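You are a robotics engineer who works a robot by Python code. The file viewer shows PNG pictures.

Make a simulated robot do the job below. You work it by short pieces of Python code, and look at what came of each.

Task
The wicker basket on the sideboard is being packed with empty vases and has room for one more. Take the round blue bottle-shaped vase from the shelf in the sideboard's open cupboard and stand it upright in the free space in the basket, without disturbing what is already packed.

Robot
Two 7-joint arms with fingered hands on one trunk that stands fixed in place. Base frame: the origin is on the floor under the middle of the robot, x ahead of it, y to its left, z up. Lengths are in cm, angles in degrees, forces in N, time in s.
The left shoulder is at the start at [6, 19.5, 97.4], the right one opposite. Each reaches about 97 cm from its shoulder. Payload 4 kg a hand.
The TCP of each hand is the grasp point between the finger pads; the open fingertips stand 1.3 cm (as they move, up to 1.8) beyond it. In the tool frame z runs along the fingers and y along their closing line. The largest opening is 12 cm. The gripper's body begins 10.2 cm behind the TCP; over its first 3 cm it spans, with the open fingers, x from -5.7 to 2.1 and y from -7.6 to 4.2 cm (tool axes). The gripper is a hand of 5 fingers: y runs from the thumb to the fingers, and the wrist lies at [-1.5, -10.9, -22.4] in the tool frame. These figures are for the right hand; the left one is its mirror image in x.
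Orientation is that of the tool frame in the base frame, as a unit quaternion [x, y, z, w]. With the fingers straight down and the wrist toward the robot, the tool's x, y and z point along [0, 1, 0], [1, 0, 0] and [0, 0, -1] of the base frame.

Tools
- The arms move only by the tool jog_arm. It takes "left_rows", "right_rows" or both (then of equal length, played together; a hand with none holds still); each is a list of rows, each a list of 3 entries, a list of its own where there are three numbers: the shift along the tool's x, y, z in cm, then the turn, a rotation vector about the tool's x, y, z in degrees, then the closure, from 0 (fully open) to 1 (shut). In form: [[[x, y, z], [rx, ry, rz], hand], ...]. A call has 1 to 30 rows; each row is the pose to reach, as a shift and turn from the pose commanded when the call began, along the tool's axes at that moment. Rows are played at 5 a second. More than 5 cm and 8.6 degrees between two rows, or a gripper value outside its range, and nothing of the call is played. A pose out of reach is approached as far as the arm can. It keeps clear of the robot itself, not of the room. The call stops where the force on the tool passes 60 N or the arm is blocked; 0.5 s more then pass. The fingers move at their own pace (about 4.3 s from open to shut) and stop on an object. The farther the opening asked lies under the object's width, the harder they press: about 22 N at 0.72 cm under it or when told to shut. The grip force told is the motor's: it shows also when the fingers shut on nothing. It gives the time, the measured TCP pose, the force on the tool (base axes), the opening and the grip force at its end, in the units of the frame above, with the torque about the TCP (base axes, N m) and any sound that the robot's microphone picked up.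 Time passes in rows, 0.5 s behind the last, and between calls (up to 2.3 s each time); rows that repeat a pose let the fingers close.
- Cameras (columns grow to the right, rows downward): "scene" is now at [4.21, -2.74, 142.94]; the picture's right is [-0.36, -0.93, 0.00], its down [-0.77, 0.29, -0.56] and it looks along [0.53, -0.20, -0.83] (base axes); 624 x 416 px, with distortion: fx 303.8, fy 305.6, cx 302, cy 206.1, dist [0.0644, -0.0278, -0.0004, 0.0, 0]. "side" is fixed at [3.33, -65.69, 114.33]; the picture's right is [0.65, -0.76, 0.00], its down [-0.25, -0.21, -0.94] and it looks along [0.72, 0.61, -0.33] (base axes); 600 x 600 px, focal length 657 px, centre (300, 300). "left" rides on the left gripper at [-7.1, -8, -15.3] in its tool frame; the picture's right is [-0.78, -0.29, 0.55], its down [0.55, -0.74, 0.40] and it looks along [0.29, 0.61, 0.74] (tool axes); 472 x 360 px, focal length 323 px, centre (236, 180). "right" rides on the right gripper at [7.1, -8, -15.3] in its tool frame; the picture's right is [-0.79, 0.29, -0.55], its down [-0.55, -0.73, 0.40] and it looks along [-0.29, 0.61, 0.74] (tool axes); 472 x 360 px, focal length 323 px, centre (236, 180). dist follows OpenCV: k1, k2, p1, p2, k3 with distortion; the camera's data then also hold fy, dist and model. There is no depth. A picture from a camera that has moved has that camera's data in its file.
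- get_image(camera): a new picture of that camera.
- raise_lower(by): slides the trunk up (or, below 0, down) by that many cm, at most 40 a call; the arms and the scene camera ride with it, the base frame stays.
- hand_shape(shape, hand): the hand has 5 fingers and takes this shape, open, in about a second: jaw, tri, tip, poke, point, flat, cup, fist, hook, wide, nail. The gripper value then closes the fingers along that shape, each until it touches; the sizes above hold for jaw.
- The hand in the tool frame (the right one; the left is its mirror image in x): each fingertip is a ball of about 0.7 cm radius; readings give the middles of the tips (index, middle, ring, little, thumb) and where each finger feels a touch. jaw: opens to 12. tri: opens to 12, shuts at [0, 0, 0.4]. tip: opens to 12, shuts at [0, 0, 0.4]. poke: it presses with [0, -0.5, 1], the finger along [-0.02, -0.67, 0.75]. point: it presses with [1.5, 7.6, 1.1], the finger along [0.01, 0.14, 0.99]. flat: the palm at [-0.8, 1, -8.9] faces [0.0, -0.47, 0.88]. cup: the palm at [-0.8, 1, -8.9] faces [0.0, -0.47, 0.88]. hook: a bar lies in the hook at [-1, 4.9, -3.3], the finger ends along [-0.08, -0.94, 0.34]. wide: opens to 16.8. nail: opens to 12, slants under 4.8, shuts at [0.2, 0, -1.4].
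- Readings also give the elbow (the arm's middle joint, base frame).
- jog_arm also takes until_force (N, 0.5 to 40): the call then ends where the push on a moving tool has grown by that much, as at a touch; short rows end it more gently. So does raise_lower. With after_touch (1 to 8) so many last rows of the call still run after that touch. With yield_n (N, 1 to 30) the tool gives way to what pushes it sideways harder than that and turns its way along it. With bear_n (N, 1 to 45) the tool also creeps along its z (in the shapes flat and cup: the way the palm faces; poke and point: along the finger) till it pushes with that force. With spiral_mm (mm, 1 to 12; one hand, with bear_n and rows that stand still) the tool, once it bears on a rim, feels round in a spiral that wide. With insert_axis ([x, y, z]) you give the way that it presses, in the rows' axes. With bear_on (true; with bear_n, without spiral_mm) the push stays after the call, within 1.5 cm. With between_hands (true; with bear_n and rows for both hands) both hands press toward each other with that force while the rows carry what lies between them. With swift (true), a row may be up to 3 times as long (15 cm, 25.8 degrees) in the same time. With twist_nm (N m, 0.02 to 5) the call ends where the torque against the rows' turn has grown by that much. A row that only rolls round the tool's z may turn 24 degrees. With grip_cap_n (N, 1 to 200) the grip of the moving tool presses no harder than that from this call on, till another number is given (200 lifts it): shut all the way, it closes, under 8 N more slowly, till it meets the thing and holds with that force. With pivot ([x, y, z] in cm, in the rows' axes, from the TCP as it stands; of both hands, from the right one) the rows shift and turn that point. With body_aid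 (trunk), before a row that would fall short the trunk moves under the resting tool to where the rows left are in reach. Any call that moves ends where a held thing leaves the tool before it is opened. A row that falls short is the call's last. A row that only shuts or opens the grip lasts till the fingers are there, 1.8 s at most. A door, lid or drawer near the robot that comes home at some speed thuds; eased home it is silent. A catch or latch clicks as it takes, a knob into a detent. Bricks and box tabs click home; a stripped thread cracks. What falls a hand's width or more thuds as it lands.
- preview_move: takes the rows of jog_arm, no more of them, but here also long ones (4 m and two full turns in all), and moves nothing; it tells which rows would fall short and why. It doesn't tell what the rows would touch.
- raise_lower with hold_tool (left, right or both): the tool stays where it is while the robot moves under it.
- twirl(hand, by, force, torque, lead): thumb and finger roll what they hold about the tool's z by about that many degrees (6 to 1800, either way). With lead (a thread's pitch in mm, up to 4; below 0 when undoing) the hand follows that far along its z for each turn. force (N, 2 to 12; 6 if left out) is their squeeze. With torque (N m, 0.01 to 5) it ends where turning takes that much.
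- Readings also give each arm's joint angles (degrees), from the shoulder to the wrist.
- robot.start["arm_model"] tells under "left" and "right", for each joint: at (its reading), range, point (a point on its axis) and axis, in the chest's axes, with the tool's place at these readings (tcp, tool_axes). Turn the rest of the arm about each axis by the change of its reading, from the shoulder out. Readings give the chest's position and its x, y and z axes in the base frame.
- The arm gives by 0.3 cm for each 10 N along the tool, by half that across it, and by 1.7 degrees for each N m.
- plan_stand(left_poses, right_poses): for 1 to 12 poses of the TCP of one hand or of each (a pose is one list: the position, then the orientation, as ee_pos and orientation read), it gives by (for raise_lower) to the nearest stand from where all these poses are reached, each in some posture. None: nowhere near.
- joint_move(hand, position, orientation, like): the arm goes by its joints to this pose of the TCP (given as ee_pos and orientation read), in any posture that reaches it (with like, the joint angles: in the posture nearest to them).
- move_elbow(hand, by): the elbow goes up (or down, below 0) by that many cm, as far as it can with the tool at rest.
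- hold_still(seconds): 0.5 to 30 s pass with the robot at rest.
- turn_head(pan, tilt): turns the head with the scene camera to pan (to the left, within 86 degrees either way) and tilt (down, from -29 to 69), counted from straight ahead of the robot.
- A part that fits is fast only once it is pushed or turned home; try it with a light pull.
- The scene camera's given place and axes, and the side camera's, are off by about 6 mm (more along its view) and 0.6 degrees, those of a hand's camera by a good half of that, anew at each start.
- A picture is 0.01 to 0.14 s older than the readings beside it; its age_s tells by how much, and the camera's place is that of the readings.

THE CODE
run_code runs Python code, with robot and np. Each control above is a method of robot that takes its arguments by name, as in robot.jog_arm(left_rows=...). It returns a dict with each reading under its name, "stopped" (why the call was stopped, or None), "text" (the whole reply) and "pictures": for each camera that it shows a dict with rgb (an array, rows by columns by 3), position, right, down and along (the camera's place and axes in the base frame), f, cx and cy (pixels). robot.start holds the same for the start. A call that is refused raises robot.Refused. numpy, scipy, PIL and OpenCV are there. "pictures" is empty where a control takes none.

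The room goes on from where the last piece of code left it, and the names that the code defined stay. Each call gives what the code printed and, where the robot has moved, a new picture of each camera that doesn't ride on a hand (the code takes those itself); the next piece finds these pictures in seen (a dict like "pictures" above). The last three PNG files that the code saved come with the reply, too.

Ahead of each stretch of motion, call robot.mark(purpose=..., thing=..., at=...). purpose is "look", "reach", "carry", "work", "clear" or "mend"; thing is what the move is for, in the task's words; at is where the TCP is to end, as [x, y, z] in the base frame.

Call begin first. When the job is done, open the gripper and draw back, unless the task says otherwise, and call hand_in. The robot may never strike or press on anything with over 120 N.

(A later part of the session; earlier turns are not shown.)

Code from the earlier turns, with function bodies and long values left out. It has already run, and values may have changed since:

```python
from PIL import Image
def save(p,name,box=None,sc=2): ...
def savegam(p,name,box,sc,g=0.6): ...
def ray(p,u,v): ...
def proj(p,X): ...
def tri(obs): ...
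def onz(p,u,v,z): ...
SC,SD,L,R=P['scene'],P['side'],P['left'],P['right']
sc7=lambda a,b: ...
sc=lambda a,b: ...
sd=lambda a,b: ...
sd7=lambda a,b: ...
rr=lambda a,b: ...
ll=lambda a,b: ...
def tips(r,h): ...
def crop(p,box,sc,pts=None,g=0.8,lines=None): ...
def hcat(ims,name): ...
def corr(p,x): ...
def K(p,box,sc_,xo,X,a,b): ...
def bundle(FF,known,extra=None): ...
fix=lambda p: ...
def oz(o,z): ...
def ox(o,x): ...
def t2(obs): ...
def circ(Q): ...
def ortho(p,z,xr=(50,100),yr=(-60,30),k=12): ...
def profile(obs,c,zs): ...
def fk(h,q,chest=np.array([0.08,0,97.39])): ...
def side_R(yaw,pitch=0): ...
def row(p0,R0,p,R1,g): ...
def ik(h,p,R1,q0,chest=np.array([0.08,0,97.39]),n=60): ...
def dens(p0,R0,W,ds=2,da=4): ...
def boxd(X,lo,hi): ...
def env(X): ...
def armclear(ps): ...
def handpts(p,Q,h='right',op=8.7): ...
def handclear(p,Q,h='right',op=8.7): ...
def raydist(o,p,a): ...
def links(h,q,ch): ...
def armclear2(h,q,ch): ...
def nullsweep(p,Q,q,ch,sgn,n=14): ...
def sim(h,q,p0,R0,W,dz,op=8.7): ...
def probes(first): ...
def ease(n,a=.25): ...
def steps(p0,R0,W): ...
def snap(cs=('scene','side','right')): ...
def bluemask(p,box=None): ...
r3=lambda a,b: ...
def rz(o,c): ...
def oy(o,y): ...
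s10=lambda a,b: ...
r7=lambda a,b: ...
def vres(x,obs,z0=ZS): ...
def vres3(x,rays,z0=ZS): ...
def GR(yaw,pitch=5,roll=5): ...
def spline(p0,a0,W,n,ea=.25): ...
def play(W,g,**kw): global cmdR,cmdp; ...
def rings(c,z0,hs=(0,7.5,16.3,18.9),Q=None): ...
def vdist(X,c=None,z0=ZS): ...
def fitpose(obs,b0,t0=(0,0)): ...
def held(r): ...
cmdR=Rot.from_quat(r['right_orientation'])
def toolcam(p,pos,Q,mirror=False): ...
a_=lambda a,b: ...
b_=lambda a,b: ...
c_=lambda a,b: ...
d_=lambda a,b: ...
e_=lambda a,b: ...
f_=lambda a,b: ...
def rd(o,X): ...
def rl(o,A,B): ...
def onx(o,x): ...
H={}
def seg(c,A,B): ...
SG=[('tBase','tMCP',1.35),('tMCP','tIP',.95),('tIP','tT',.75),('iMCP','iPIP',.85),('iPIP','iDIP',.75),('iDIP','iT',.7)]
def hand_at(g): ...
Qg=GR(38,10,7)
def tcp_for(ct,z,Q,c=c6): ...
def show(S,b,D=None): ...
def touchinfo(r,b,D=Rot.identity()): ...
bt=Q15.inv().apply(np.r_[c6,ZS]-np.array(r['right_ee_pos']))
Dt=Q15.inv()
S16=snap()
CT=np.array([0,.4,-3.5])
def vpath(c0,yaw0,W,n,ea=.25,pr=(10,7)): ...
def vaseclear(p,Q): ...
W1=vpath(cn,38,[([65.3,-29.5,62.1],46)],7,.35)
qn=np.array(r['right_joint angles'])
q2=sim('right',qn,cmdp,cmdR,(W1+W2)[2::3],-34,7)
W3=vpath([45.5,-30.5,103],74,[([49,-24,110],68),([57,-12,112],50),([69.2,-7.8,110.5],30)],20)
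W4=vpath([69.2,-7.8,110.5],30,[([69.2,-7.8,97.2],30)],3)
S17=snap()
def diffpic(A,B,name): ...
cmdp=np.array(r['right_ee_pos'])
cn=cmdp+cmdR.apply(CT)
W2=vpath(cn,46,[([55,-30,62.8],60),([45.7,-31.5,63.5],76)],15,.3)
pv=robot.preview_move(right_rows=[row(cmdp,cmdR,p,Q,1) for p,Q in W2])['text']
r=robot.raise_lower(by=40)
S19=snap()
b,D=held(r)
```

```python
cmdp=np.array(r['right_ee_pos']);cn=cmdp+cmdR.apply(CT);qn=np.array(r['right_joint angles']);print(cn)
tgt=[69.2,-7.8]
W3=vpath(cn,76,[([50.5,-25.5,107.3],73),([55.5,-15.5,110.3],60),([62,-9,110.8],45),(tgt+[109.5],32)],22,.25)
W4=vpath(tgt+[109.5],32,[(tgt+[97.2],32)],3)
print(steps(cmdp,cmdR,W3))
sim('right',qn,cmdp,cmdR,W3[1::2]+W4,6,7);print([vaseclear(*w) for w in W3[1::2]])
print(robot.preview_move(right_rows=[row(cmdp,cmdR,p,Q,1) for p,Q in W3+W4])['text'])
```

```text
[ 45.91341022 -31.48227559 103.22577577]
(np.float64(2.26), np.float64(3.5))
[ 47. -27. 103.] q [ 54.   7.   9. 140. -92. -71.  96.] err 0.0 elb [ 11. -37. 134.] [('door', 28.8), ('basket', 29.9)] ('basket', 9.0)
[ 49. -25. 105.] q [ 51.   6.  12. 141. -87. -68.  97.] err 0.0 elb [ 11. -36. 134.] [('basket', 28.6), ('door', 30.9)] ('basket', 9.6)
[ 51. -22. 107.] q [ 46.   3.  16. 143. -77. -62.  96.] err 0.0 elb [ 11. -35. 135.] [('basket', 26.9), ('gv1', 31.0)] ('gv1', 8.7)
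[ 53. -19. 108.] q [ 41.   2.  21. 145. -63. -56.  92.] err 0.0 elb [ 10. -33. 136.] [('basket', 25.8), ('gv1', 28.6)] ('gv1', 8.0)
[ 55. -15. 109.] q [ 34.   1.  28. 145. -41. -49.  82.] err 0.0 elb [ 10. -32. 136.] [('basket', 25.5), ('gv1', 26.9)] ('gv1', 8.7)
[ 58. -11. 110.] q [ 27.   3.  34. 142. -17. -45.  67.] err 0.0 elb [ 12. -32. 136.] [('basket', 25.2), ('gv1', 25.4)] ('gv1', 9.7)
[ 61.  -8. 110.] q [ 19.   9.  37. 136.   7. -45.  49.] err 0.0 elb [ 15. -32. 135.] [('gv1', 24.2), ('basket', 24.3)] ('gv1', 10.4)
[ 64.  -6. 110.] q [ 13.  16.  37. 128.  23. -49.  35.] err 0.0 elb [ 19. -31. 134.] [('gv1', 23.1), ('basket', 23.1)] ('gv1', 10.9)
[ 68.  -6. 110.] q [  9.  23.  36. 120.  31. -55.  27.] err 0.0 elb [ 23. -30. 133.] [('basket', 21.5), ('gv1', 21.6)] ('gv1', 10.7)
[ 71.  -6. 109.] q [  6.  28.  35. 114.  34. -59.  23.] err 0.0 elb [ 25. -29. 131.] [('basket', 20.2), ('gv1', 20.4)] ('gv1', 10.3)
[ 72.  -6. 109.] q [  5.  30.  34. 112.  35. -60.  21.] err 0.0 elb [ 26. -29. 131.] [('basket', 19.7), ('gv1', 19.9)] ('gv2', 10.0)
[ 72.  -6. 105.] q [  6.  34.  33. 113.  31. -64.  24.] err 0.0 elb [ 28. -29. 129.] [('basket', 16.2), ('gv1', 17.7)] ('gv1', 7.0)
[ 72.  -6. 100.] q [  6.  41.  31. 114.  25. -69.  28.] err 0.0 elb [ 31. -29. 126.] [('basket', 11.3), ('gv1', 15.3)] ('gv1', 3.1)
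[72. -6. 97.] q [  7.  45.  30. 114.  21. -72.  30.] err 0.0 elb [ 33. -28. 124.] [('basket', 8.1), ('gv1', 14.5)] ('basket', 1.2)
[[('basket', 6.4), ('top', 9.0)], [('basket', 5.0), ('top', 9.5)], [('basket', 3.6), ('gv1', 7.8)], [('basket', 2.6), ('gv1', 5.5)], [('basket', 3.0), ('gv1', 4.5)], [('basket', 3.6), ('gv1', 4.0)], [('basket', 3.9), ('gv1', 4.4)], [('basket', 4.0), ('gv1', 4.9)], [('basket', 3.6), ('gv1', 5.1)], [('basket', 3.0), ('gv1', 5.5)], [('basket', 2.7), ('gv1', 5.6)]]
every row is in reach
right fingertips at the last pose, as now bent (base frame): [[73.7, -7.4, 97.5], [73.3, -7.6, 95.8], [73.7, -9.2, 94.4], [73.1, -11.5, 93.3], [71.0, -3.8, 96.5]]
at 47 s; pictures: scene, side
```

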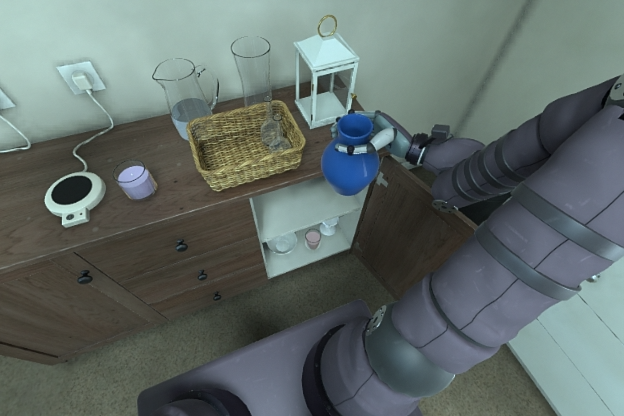

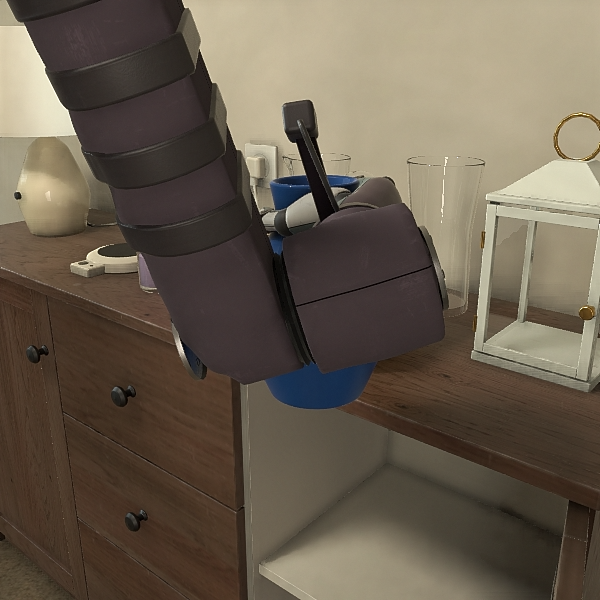

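```python
W3=vpath(cn,76,[([50.3,-25.5,107.5],73),([55.5,-15.3,110.5],60),([62,-9,110.8],45),(tgt+[109.0],32)],24,.25)
pv=robot.preview_move(right_rows=[row(cmdp,cmdR,p,Q,1) for p,Q in W3+W4])['text'];print(pv)
if pv.startswith('every row'):
    robot.mark(purpose='carry',thing='blue vase',at=[float(round(a,1)) for a in W3[-1][0]])
    r=play(W3,1)
    S20=snap(('scene','side','right','left'));b,D=held(r);touchinfo(r,b,D);print(b,D.apply([0,0,1]))
    crop(fix(S20['right']),(0,0,472,360),3,tips(r,'right'),g=.7,lines=rings(b[:2],b[2],Q=D)).save('a.png')
    crop(fix(S20['side']),(150,60,470,390),4,g=.7,lines=rings(b[:2],b[2],Q=D)).save('b.png')
    crop(fix(S20['scene']),(165,30,325,200),7,lines=rings(b[:2],b[2],Q=D)).save('c.png')
```

```text
every row is in reach
right fingertips at the last pose, as now bent (base frame): [[73.7, -7.4, 97.5], [73.3, -7.6, 95.8], [73.7, -9.2, 94.4], [73.1, -11.5, 93.3], [71.0, -3.8, 96.5]]
time: 51.9
right_ee_pos: [71.82, -5.51, 108.35]
right_orientation: [0.722, 0.256, 0.628, -0.138]
right_force: [0.1, 0.0, -7.1]
right_torque: [0.17, -0.19, 0.01]
right_finger_gap: 3.83
right_grasp_force: 21.6
right_shape: jaw
right_fingertips: [[0.64, 2.31, 0.28], [-1.08, 2.32, 0.33], [-2.66, 3.75, -0.04], [-4.23, 5.06, -1.6], [0.08, -2.06, 0.19]]
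right_touch: [[0.92, 4.01, -2.76], [-1.39, 2.02, -0.12], [-3.0, 3.35, -0.37], [-4.4, 4.86, -2.19], [0.01, -3.03, -3.03]]
right_joint angles: [5.7, 30.6, 34.7, 112.3, 34.7, -61.1, 21.4]
right_elbow: [26.63, -28.93, 130.39]
right joints allow a turn about the tool's z of: [350.0, -350.0]
trunk travel left (down, up): [-45.7, 13.3]
chest position: [0.26, 0.06, 103.46]
chest axes: [[1.0, 0.0, -0.0019], [0.0, 1.0, -0.0003], [0.0019, 0.0003, 1.0]]
head pan, tilt: [-20.8, 55.5]
stopped None
touch h 17.68 r 3.55 az -37.0
touch h 14.72 r 3.56 az 9.0
touch h 13.36 r 4.18 az -13.0
touch h 12.49 r 4.98 az -45.0
touch h 15.96 r 3.47 az 122.0
[69.10338274 -7.6751604  92.54507763] [ 0.00278019 -0.00111043  0.99999552]
at 52 s; pictures: scene, side, a.png, b.png, c.png
```

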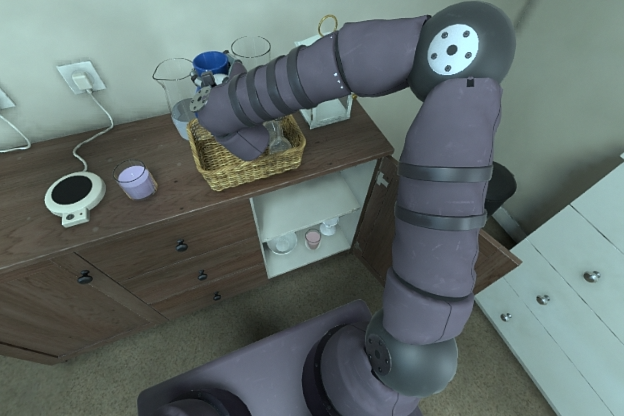

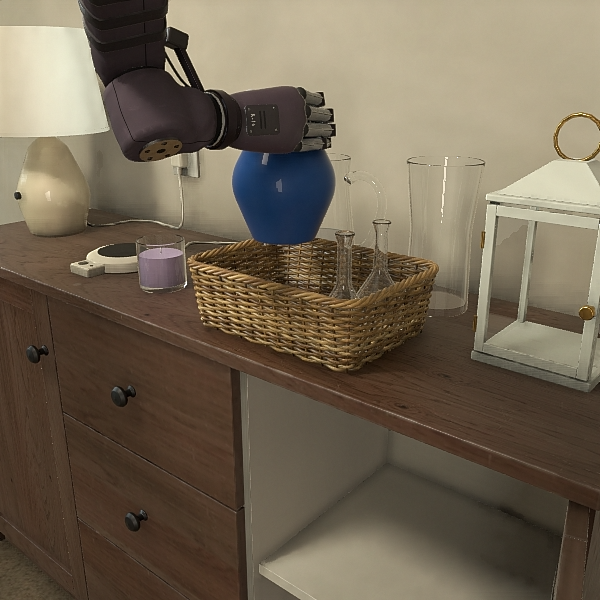

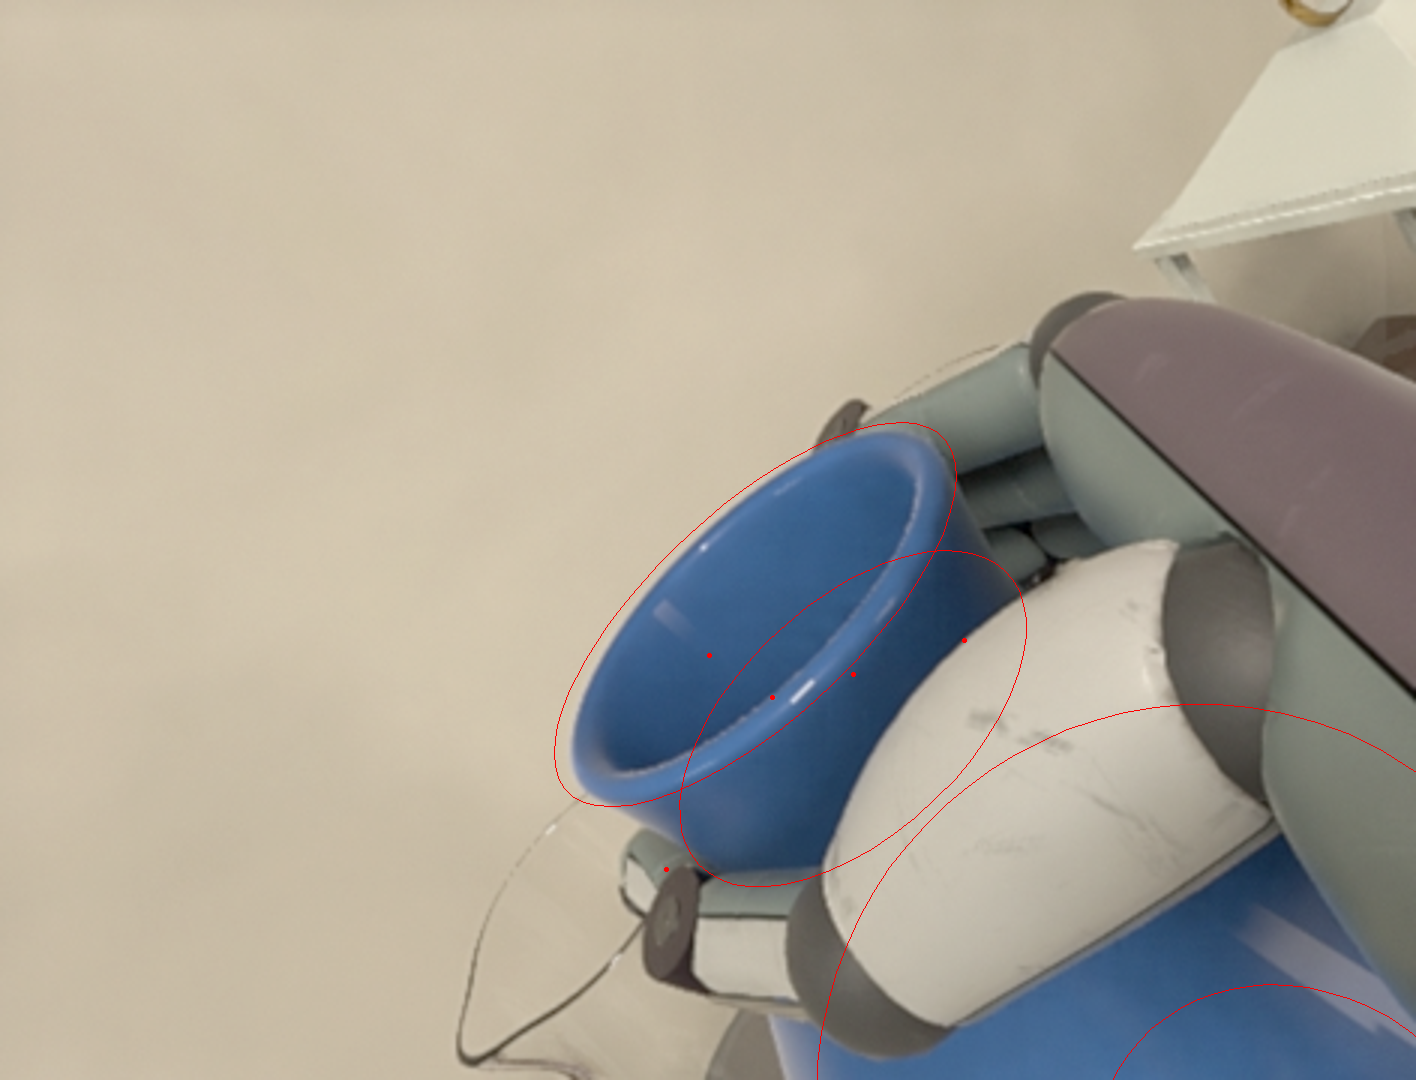

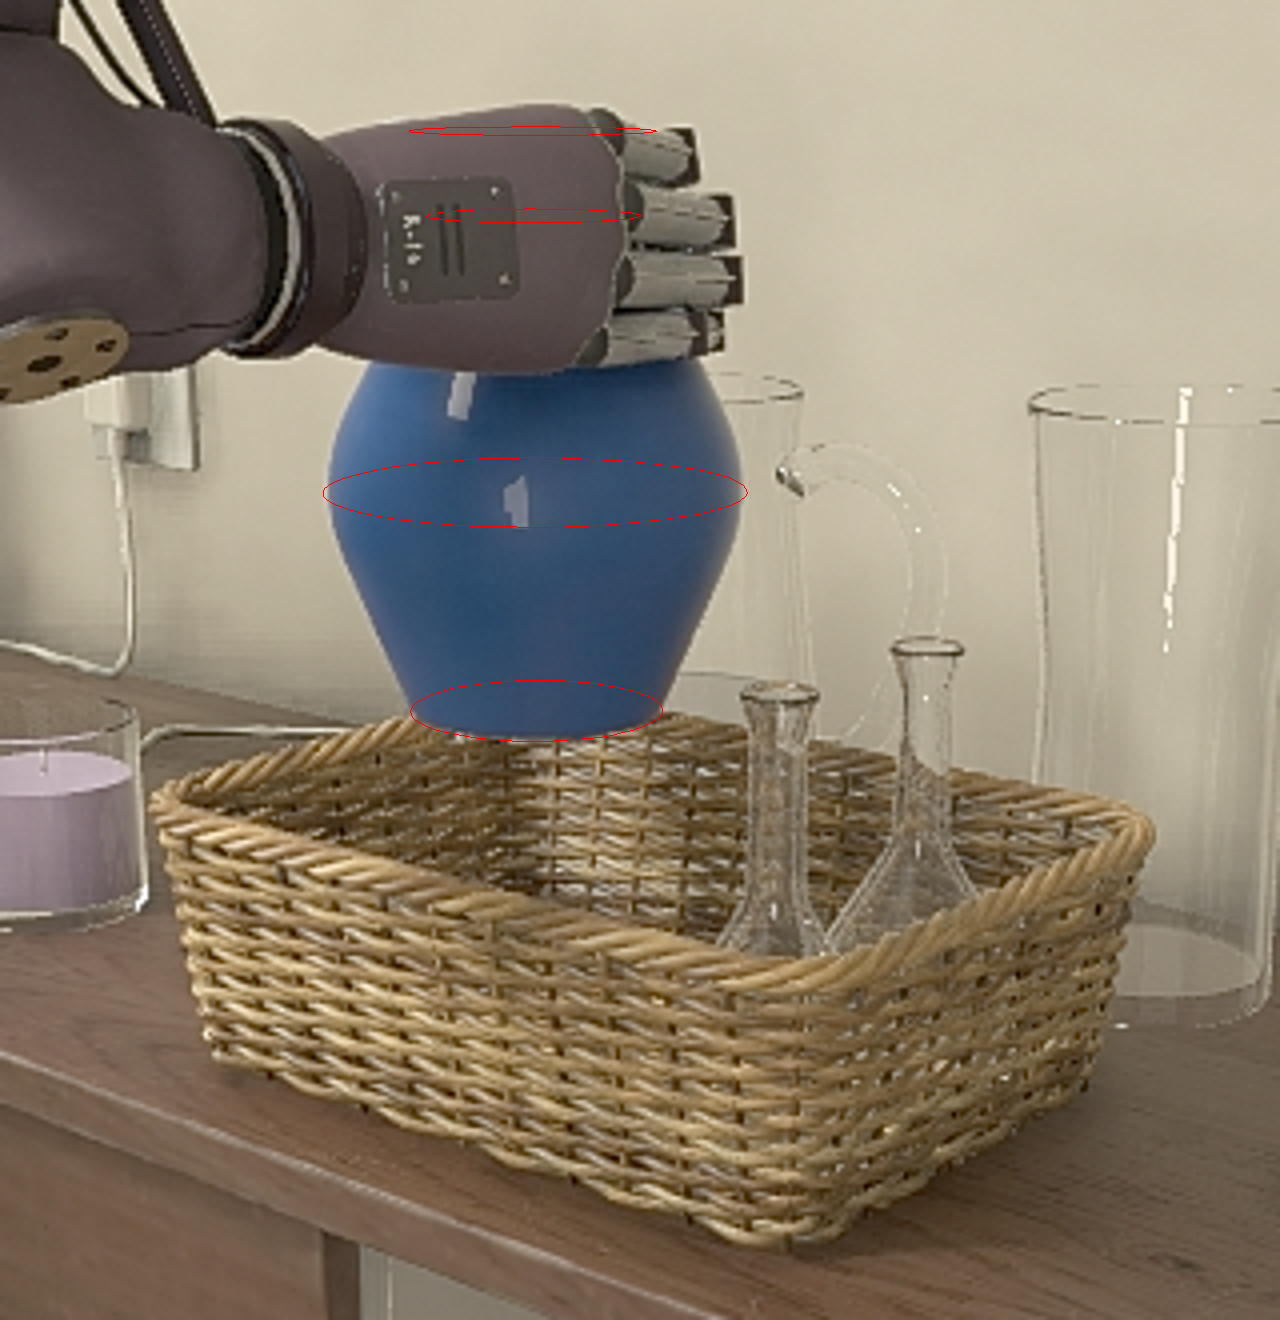

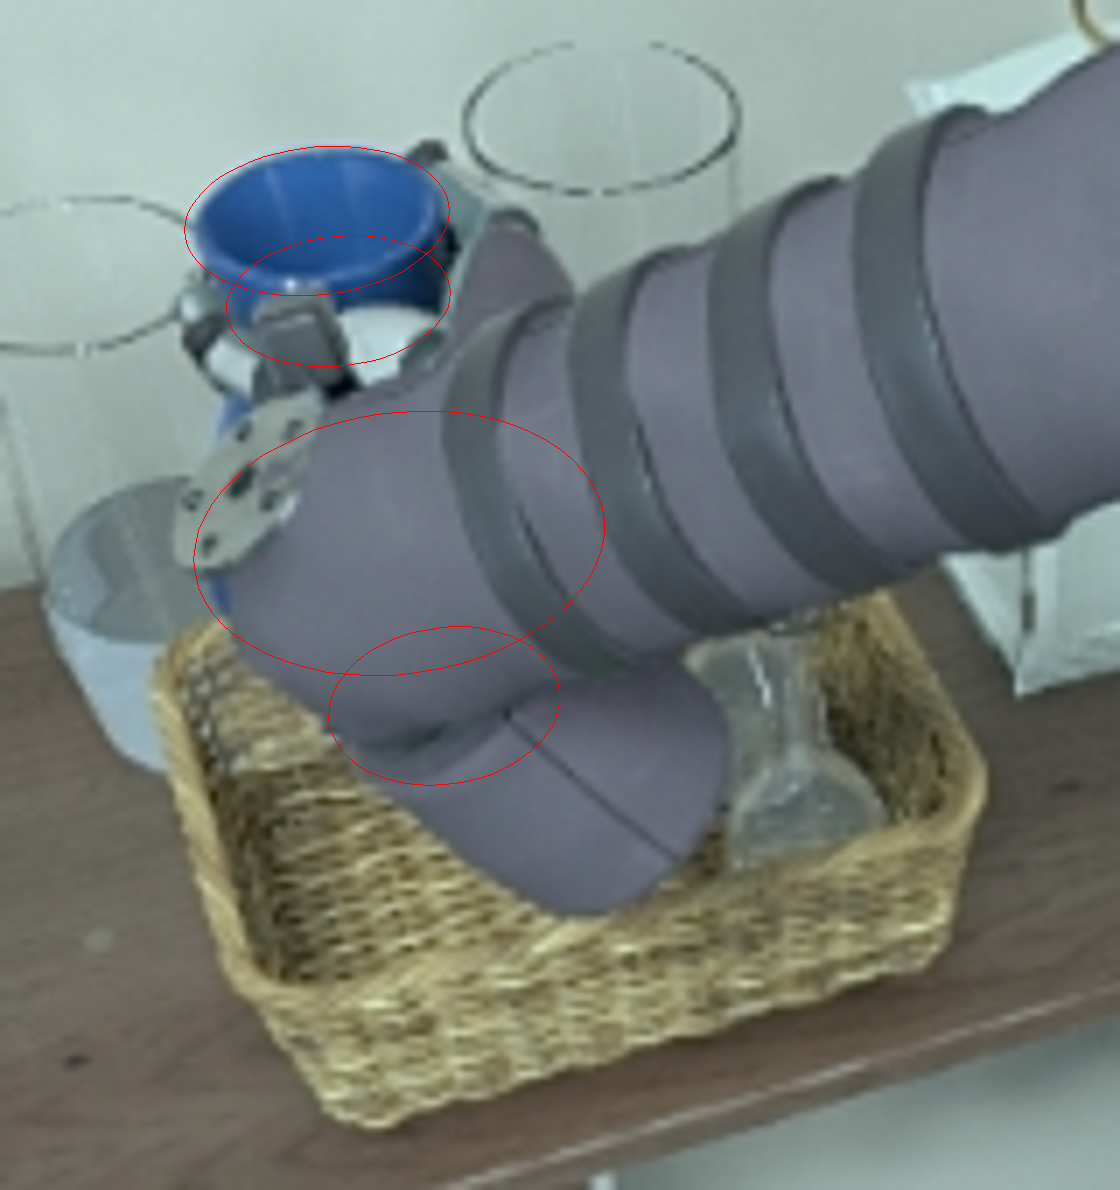

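```python
cmdp=np.array(r['right_ee_pos']);Qp=cmdR
dzs=np.r_[.3,np.linspace(1,10.4,11),10.4+.22*np.arange(1,11)]
Wd=[(cmdp+[.15*min(1,d/3),-.1*min(1,d/3),-d],Qp) for d in dzs]
robot.mark(purpose='carry',thing='blue vase',at=[72.0,-5.6,96.6])
r=play(Wd,1,until_force=4)
S21=snap();b,D=held(r);touchinfo(r,b,D);print(b,D.apply([0,0,1]))
crop(fix(S21['right']),(0,0,472,360),3,tips(r,'right'),g=.7,lines=rings(b[:2],b[2],Q=D)).save('a.png')
crop(fix(S21['side']),(110,120,470,390),4,g=.7,lines=rings(b[:2],b[2],Q=D)).save('b.png')
```

```text
time: 58.4
right_ee_pos: [72.06, -5.53, 96.83]
right_orientation: [0.723, 0.257, 0.626, -0.138]
right_force: [-0.5, 0.2, -3.5]
right_torque: [0.21, -0.27, -0.01]
right_finger_gap: 3.85
right_grasp_force: 21.6
right_shape: jaw
right_fingertips: [[0.57, 2.37, 0.29], [-1.08, 2.32, 0.33], [-2.78, 3.73, -0.05], [-4.3, 5.17, -1.61], [0.08, -2.06, 0.19]]
right_touch: [[0.85, 4.03, -2.75], [-1.48, 2.03, -0.13], [-2.95, 3.34, -0.27], [-4.45, 4.85, -2.21], [-0.03, -2.92, -2.96]]
right_joint angles: [6.6, 44.6, 30.0, 114.5, 21.8, -72.3, 30.1]
right_elbow: [33.24, -28.27, 124.26]
right joints allow a turn about the tool's z of: [240.0, -320.0]
trunk travel left (down, up): [-45.7, 13.3]
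chest position: [0.25, 0.07, 103.46]
chest axes: [[1.0, 0.0, -0.0019], [0.0, 1.0, -0.0004], [0.0019, 0.0004, 1.0]]
head pan, tilt: [-20.8, 55.5]
stopped in row 20 (right hand): the force on the tool changed by as much as was asked; the commanded pose now lies on the row's line, as far along as the tool got
stopped stopped in row 20 (right hand): the force on the tool changed by as much as was asked; the commanded pose now lies on the row's line, as far along as the tool got
touch h 17.61 r 3.58 az -37.0
touch h 14.64 r 3.55 az 8.0
touch h 13.39 r 4.24 az -12.0
touch h 12.45 r 4.97 az -45.0
touch h 15.92 r 3.36 az 120.0
[69.285525   -7.73961278 81.04128885] [0.006648   0.0014526  0.99997685]
at 58 s; pictures: scene, side, a.png, b.png
```

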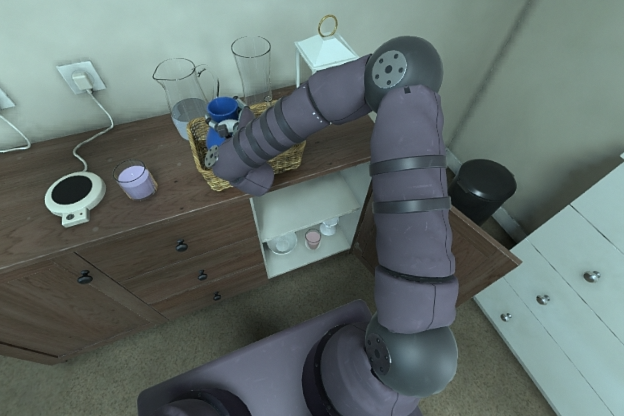

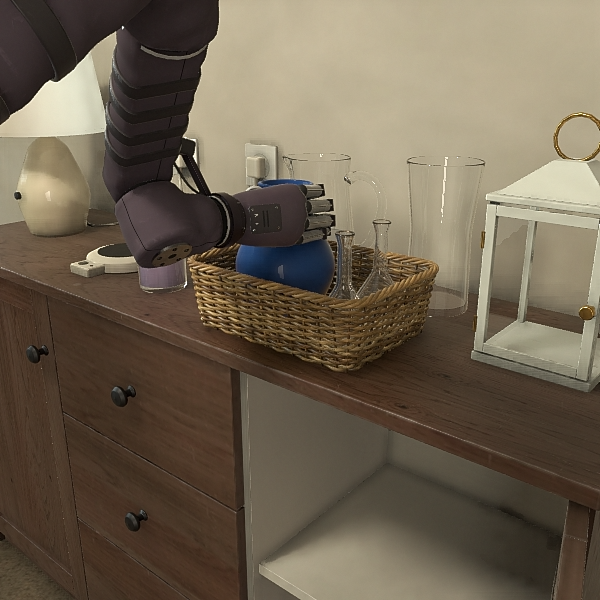

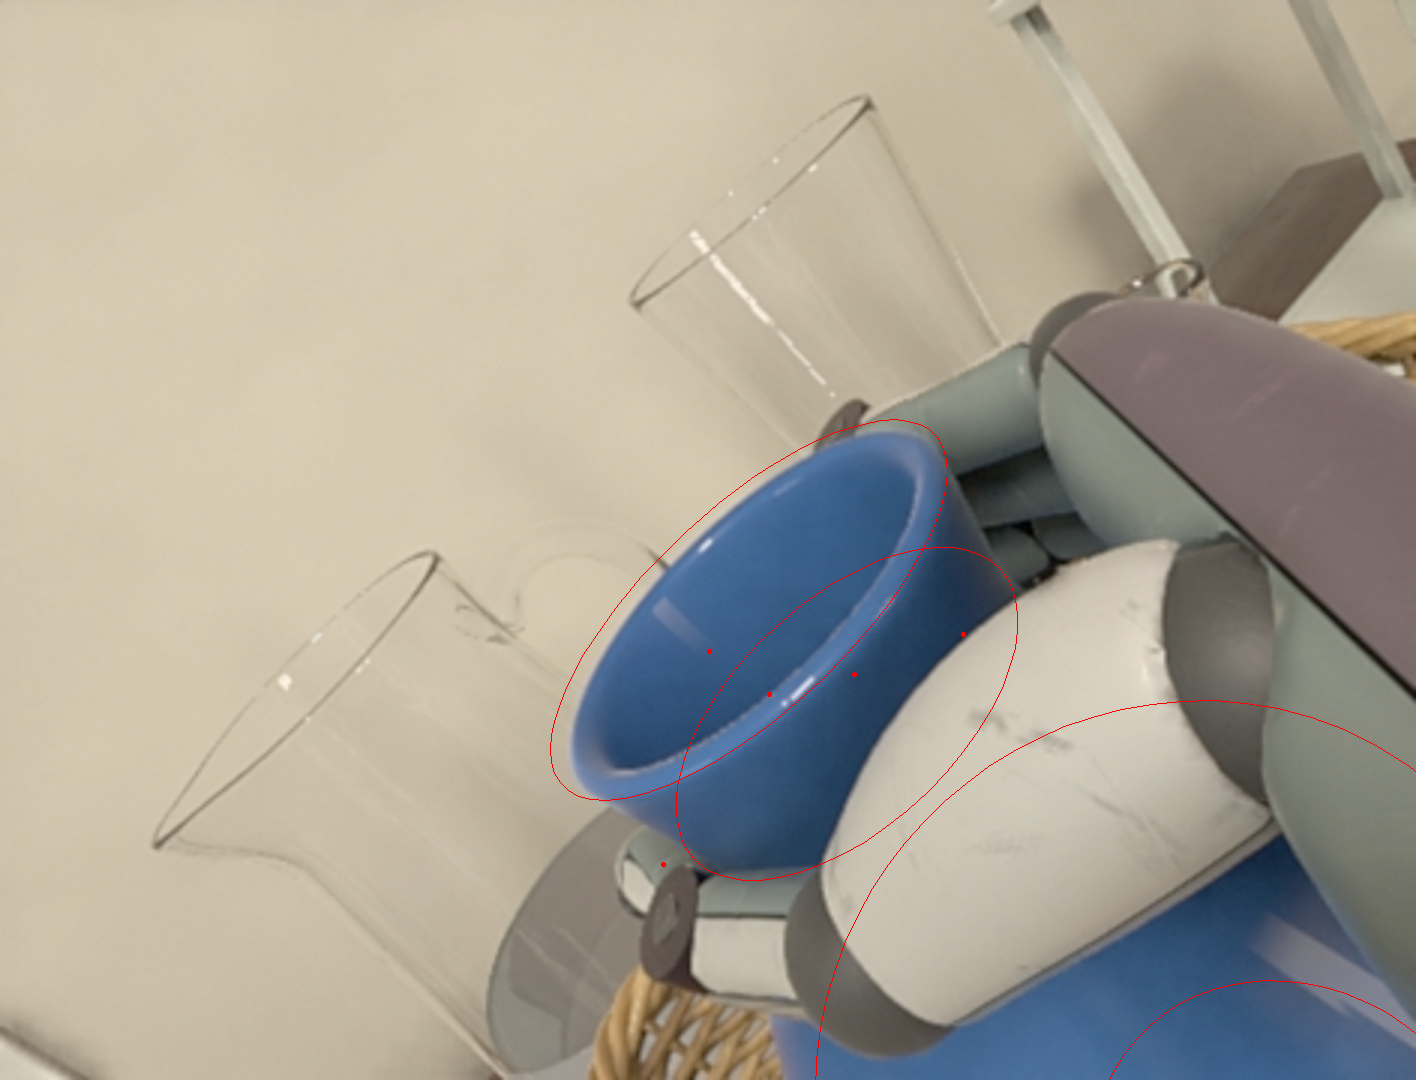

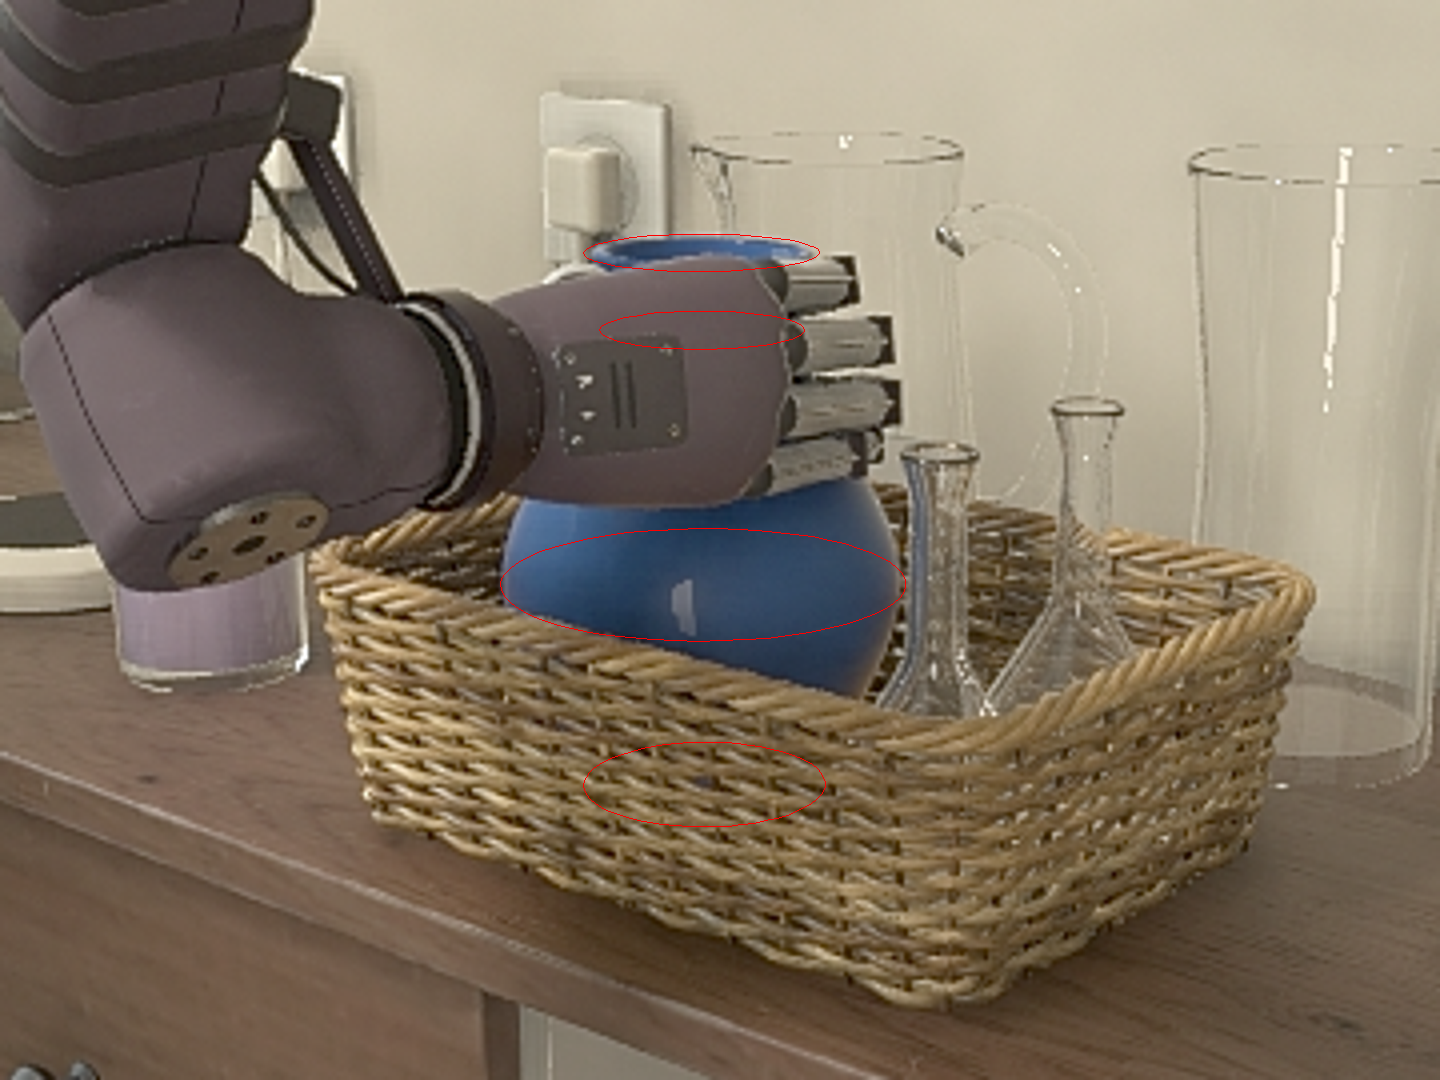

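```python
cmdp=np.array(r['right_ee_pos']);bP=b.copy()
robot.mark(purpose='clear',thing='blue vase',at=[float(round(a,1)) for a in cmdp])
pe=cmdp+[0,0,-.08]
r=play([(pe,Qp)]*4,[.7,.33,0,0])
S22=snap()
crop(fix(S22['right']),(0,0,472,360),3,tips(r,'right'),g=.7,lines=rings(bP[:2],bP[2])).save('a.png')
crop(fix(S22['side']),(110,120,470,390),4,g=.7,lines=rings(bP[:2],bP[2])).save('b.png')
cmdp=np.array(r['right_ee_pos'])
zb=-np.r_[Qp.as_matrix()[:2,2],0];zb/=np.linalg.norm(zb);yl=np.array([zb[1],-zb[0],0])
Wr=spline(cmdp,(32,10,7),[(cmdp+1.6*zb+.3*yl+[0,0,1.6],(32,10,7)),(cmdp+4.5*zb+.2*yl+[0,0,8],(32,10,7)),([60,-16,113],(42,10,7)),([55,-30,115],(55,10,7))],20,.3)
print(steps(cmdp,cmdR,Wr))
for p,Q in Wr:
    X=np.concatenate([np.linspace(H[11.99][a],H[11.99][b_2],12) for a,b_2,_ in SG]);rad=np.repeat([x[2] for x in SG],12)
    d=(vdist(p+Q.apply(X),bP[:2],bP[2])-rad).reshape(6,12).min(1)
    print(p.round(1),d.round(1),(vdist(p+Q.apply(np.array(r['right_fingertips'])),bP[:2],bP[2])-.7).round(1),handclear(p,Q))
sim('right',np.array(r['right_joint angles']),cmdp,cmdR,Wr[3::4],6)
print(robot.preview_move(right_rows=[row(cmdp,cmdR,p,Q,0) for p,Q in Wr])['text'])
```

```text
time: 60.5
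right_ee_pos: [72.05, -5.68, 96.72]
right_orientation: [0.723, 0.258, 0.626, -0.139]
right_force: [0.3, -1.9, 0.8]
right_mean force: [0.11, -1.18, 0.19]
right_torque: [-0.08, 0.03, 0.11]
right_finger_gap: 11.99
right_grasp_force: 0.0
right_shape: jaw
right_fingertips: [[0.57, 6.76, 0.48], [-1.04, 6.62, 0.52], [-2.8, 6.73, 0.02], [-4.33, 6.83, -1.68], [0.03, -6.71, 0.07]]
right_touch: [-, -, -, [-4.85, 3.67, -5.9], -]
right_joint angles: [6.7, 44.6, 29.8, 114.6, 21.6, -72.2, 30.1]
right_elbow: [32.88, -28.56, 124.6]
right joints allow a turn about the tool's z of: [240.0, -320.0]
trunk travel left (down, up): [-45.7, 13.3]
chest position: [0.23, 0.05, 103.47]
chest axes: [[1.0, -0.0001, -0.0016], [0.0001, 1.0, -0.0002], [0.0016, 0.0002, 1.0]]
head pan, tilt: [-20.8, 55.5]
stopped None
(np.float64(2.82), np.float64(2.39))
[71.7 -5.8 97. ] [0.6 1.  1.8 0.4 1.2 2.1] [3.1 2.8 1.9 1.1 2.9] ('basket', 1.9)
[71.2 -6.  97.5] [0.9 1.2 2.  0.7 1.1 1.7] [2.5 2.7 1.9 1.3 3. ] ('gv1', 2.3)
[70.5 -6.3 98.5] [1.2 1.4 2.  1.3 1.2 1.4] [1.9 2.3 2.1 1.6 3.3] ('gv1', 1.6)
[ 69.8  -6.7 100. ] [1.9 1.6 1.8 2.6 2.  1.9] [2.  1.6 2.2 2.5 2.8] ('gv1', 1.2)
[ 69.1  -7.2 102.3] [3.6 2.7 2.7 4.7 3.9 3.5] [3.5 2.3 1.8 2.5 3. ] ('gv1', 3.1)
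[ 68.2  -7.8 104.6] [5.8 4.6 4.3 7.1 6.1 5.6] [5.6 4.2 3.1 3.2 4.4] ('gv2', 5.2)
[ 67.   -8.8 106.5] [8.1 6.6 6.  9.3 8.2 7.5] [7.6 6.1 5.  5.  6.1] ('gv2', 6.4)
[ 65.4 -10.1 108.4] [10.6  8.9  8.  11.8 10.4  9.6] [9.6 8.2 7.1 7.2 8.1] ('gv2', 8.1)
[ 63.8 -11.5 110.1] [13.2 11.3 10.1 14.3 12.6 11.7] [11.7 10.4  9.4  9.6 10.2] ('gv1', 9.9)
[ 62.1 -13.2 111.5] [15.8 13.6 12.3 16.7 14.8 13.7] [13.8 12.5 11.6 12.  12.4] ('gv1', 11.0)
[ 60.7 -15.  112.6] [18.  15.7 14.2 18.8 16.8 15.6] [15.6 14.4 13.6 14.1 14.4] ('gv1', 12.0)
[ 59.5 -16.8 113.2] [19.9 17.5 15.8 20.6 18.4 17.1] [17.2 16.  15.4 16.  16. ] ('lantern', 12.4)
[ 58.5 -18.8 113.8] [21.8 19.2 17.5 22.4 20.1 18.8] [18.8 17.8 17.2 18.  17.6] ('lantern', 11.7)
[ 57.5 -21.  114.2] [23.8 21.1 19.3 24.4 22.  20.5] [20.6 19.6 19.2 20.1 19.4] ('lantern', 11.0)
[ 56.7 -23.4 114.6] [25.9 23.1 21.2 26.4 23.9 22.4] [22.4 21.5 21.2 22.2 21.3] ('lantern', 10.7)
[ 56.  -25.6 114.8] [27.7 24.9 22.9 28.2 25.6 24.1] [24.1 23.3 23.1 24.1 23.1] ('lantern', 10.6)
[ 55.5 -27.4 114.9] [29.3 26.4 24.3 29.7 27.1 25.5] [25.5 24.8 24.6 25.7 24.5] ('lantern', 10.8)
[ 55.3 -28.7 115. ] [30.3 27.4 25.4 30.7 28.  26.4] [26.5 25.8 25.6 26.8 25.5] ('lantern', 11.0)
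[ 55.1 -29.5 115. ] [31.  28.  26.  31.3 28.7 27. ] [27.1 26.4 26.3 27.5 26.1] ('lantern', 11.1)
[ 55. -30. 115.] [31.4 28.4 26.4 31.7 29.  27.4] [27.4 26.8 26.7 27.9 26.5] ('lantern', 11.1)
[ 70.  -7. 100.] q [  7.  38.  31. 119.  25. -71.  30.] err 0.0 elb [ 30. -29. 127.] [('basket', 12.2), ('gv1', 16.2)] ('gv1', 1.2)
[ 65. -10. 108.] q [ 11.  19.  34. 127.  31. -59.  31.] err 0.0 elb [ 21. -31. 134.] [('basket', 21.5), ('gv1', 21.7)] ('gv2', 8.1)
[ 60. -17. 113.] q [ 21.  -2.  31. 138.   9. -40.  53.] err 0.0 elb [  8. -30. 137.] [('gv1', 28.1), ('basket', 28.3)] ('lantern', 12.4)
[ 56. -26. 115.] q [ 28.  -9.  13. 142. -43. -43.  91.] err 0.0 elb [  5. -30. 137.] [('basket', 32.0), ('gv1', 33.7)] ('lantern', 10.6)
[ 55. -30. 115.] q [ 33.  -7.   5. 138. -63. -49. 103.] err 0.0 elb [  5. -31. 137.] [('basket', 34.1), ('lantern', 34.3)] ('lantern', 11.1)
every row is in reach
right fingertips at the last pose, as now bent (base frame): [[60.7, -33.2, 116.3], [60.7, -33.5, 114.7], [60.4, -34.3, 113.1], [59.6, -36.0, 111.9], [49.5, -26.2, 114.2]]
at 61 s; pictures: scene, side, a.png, b.png
```

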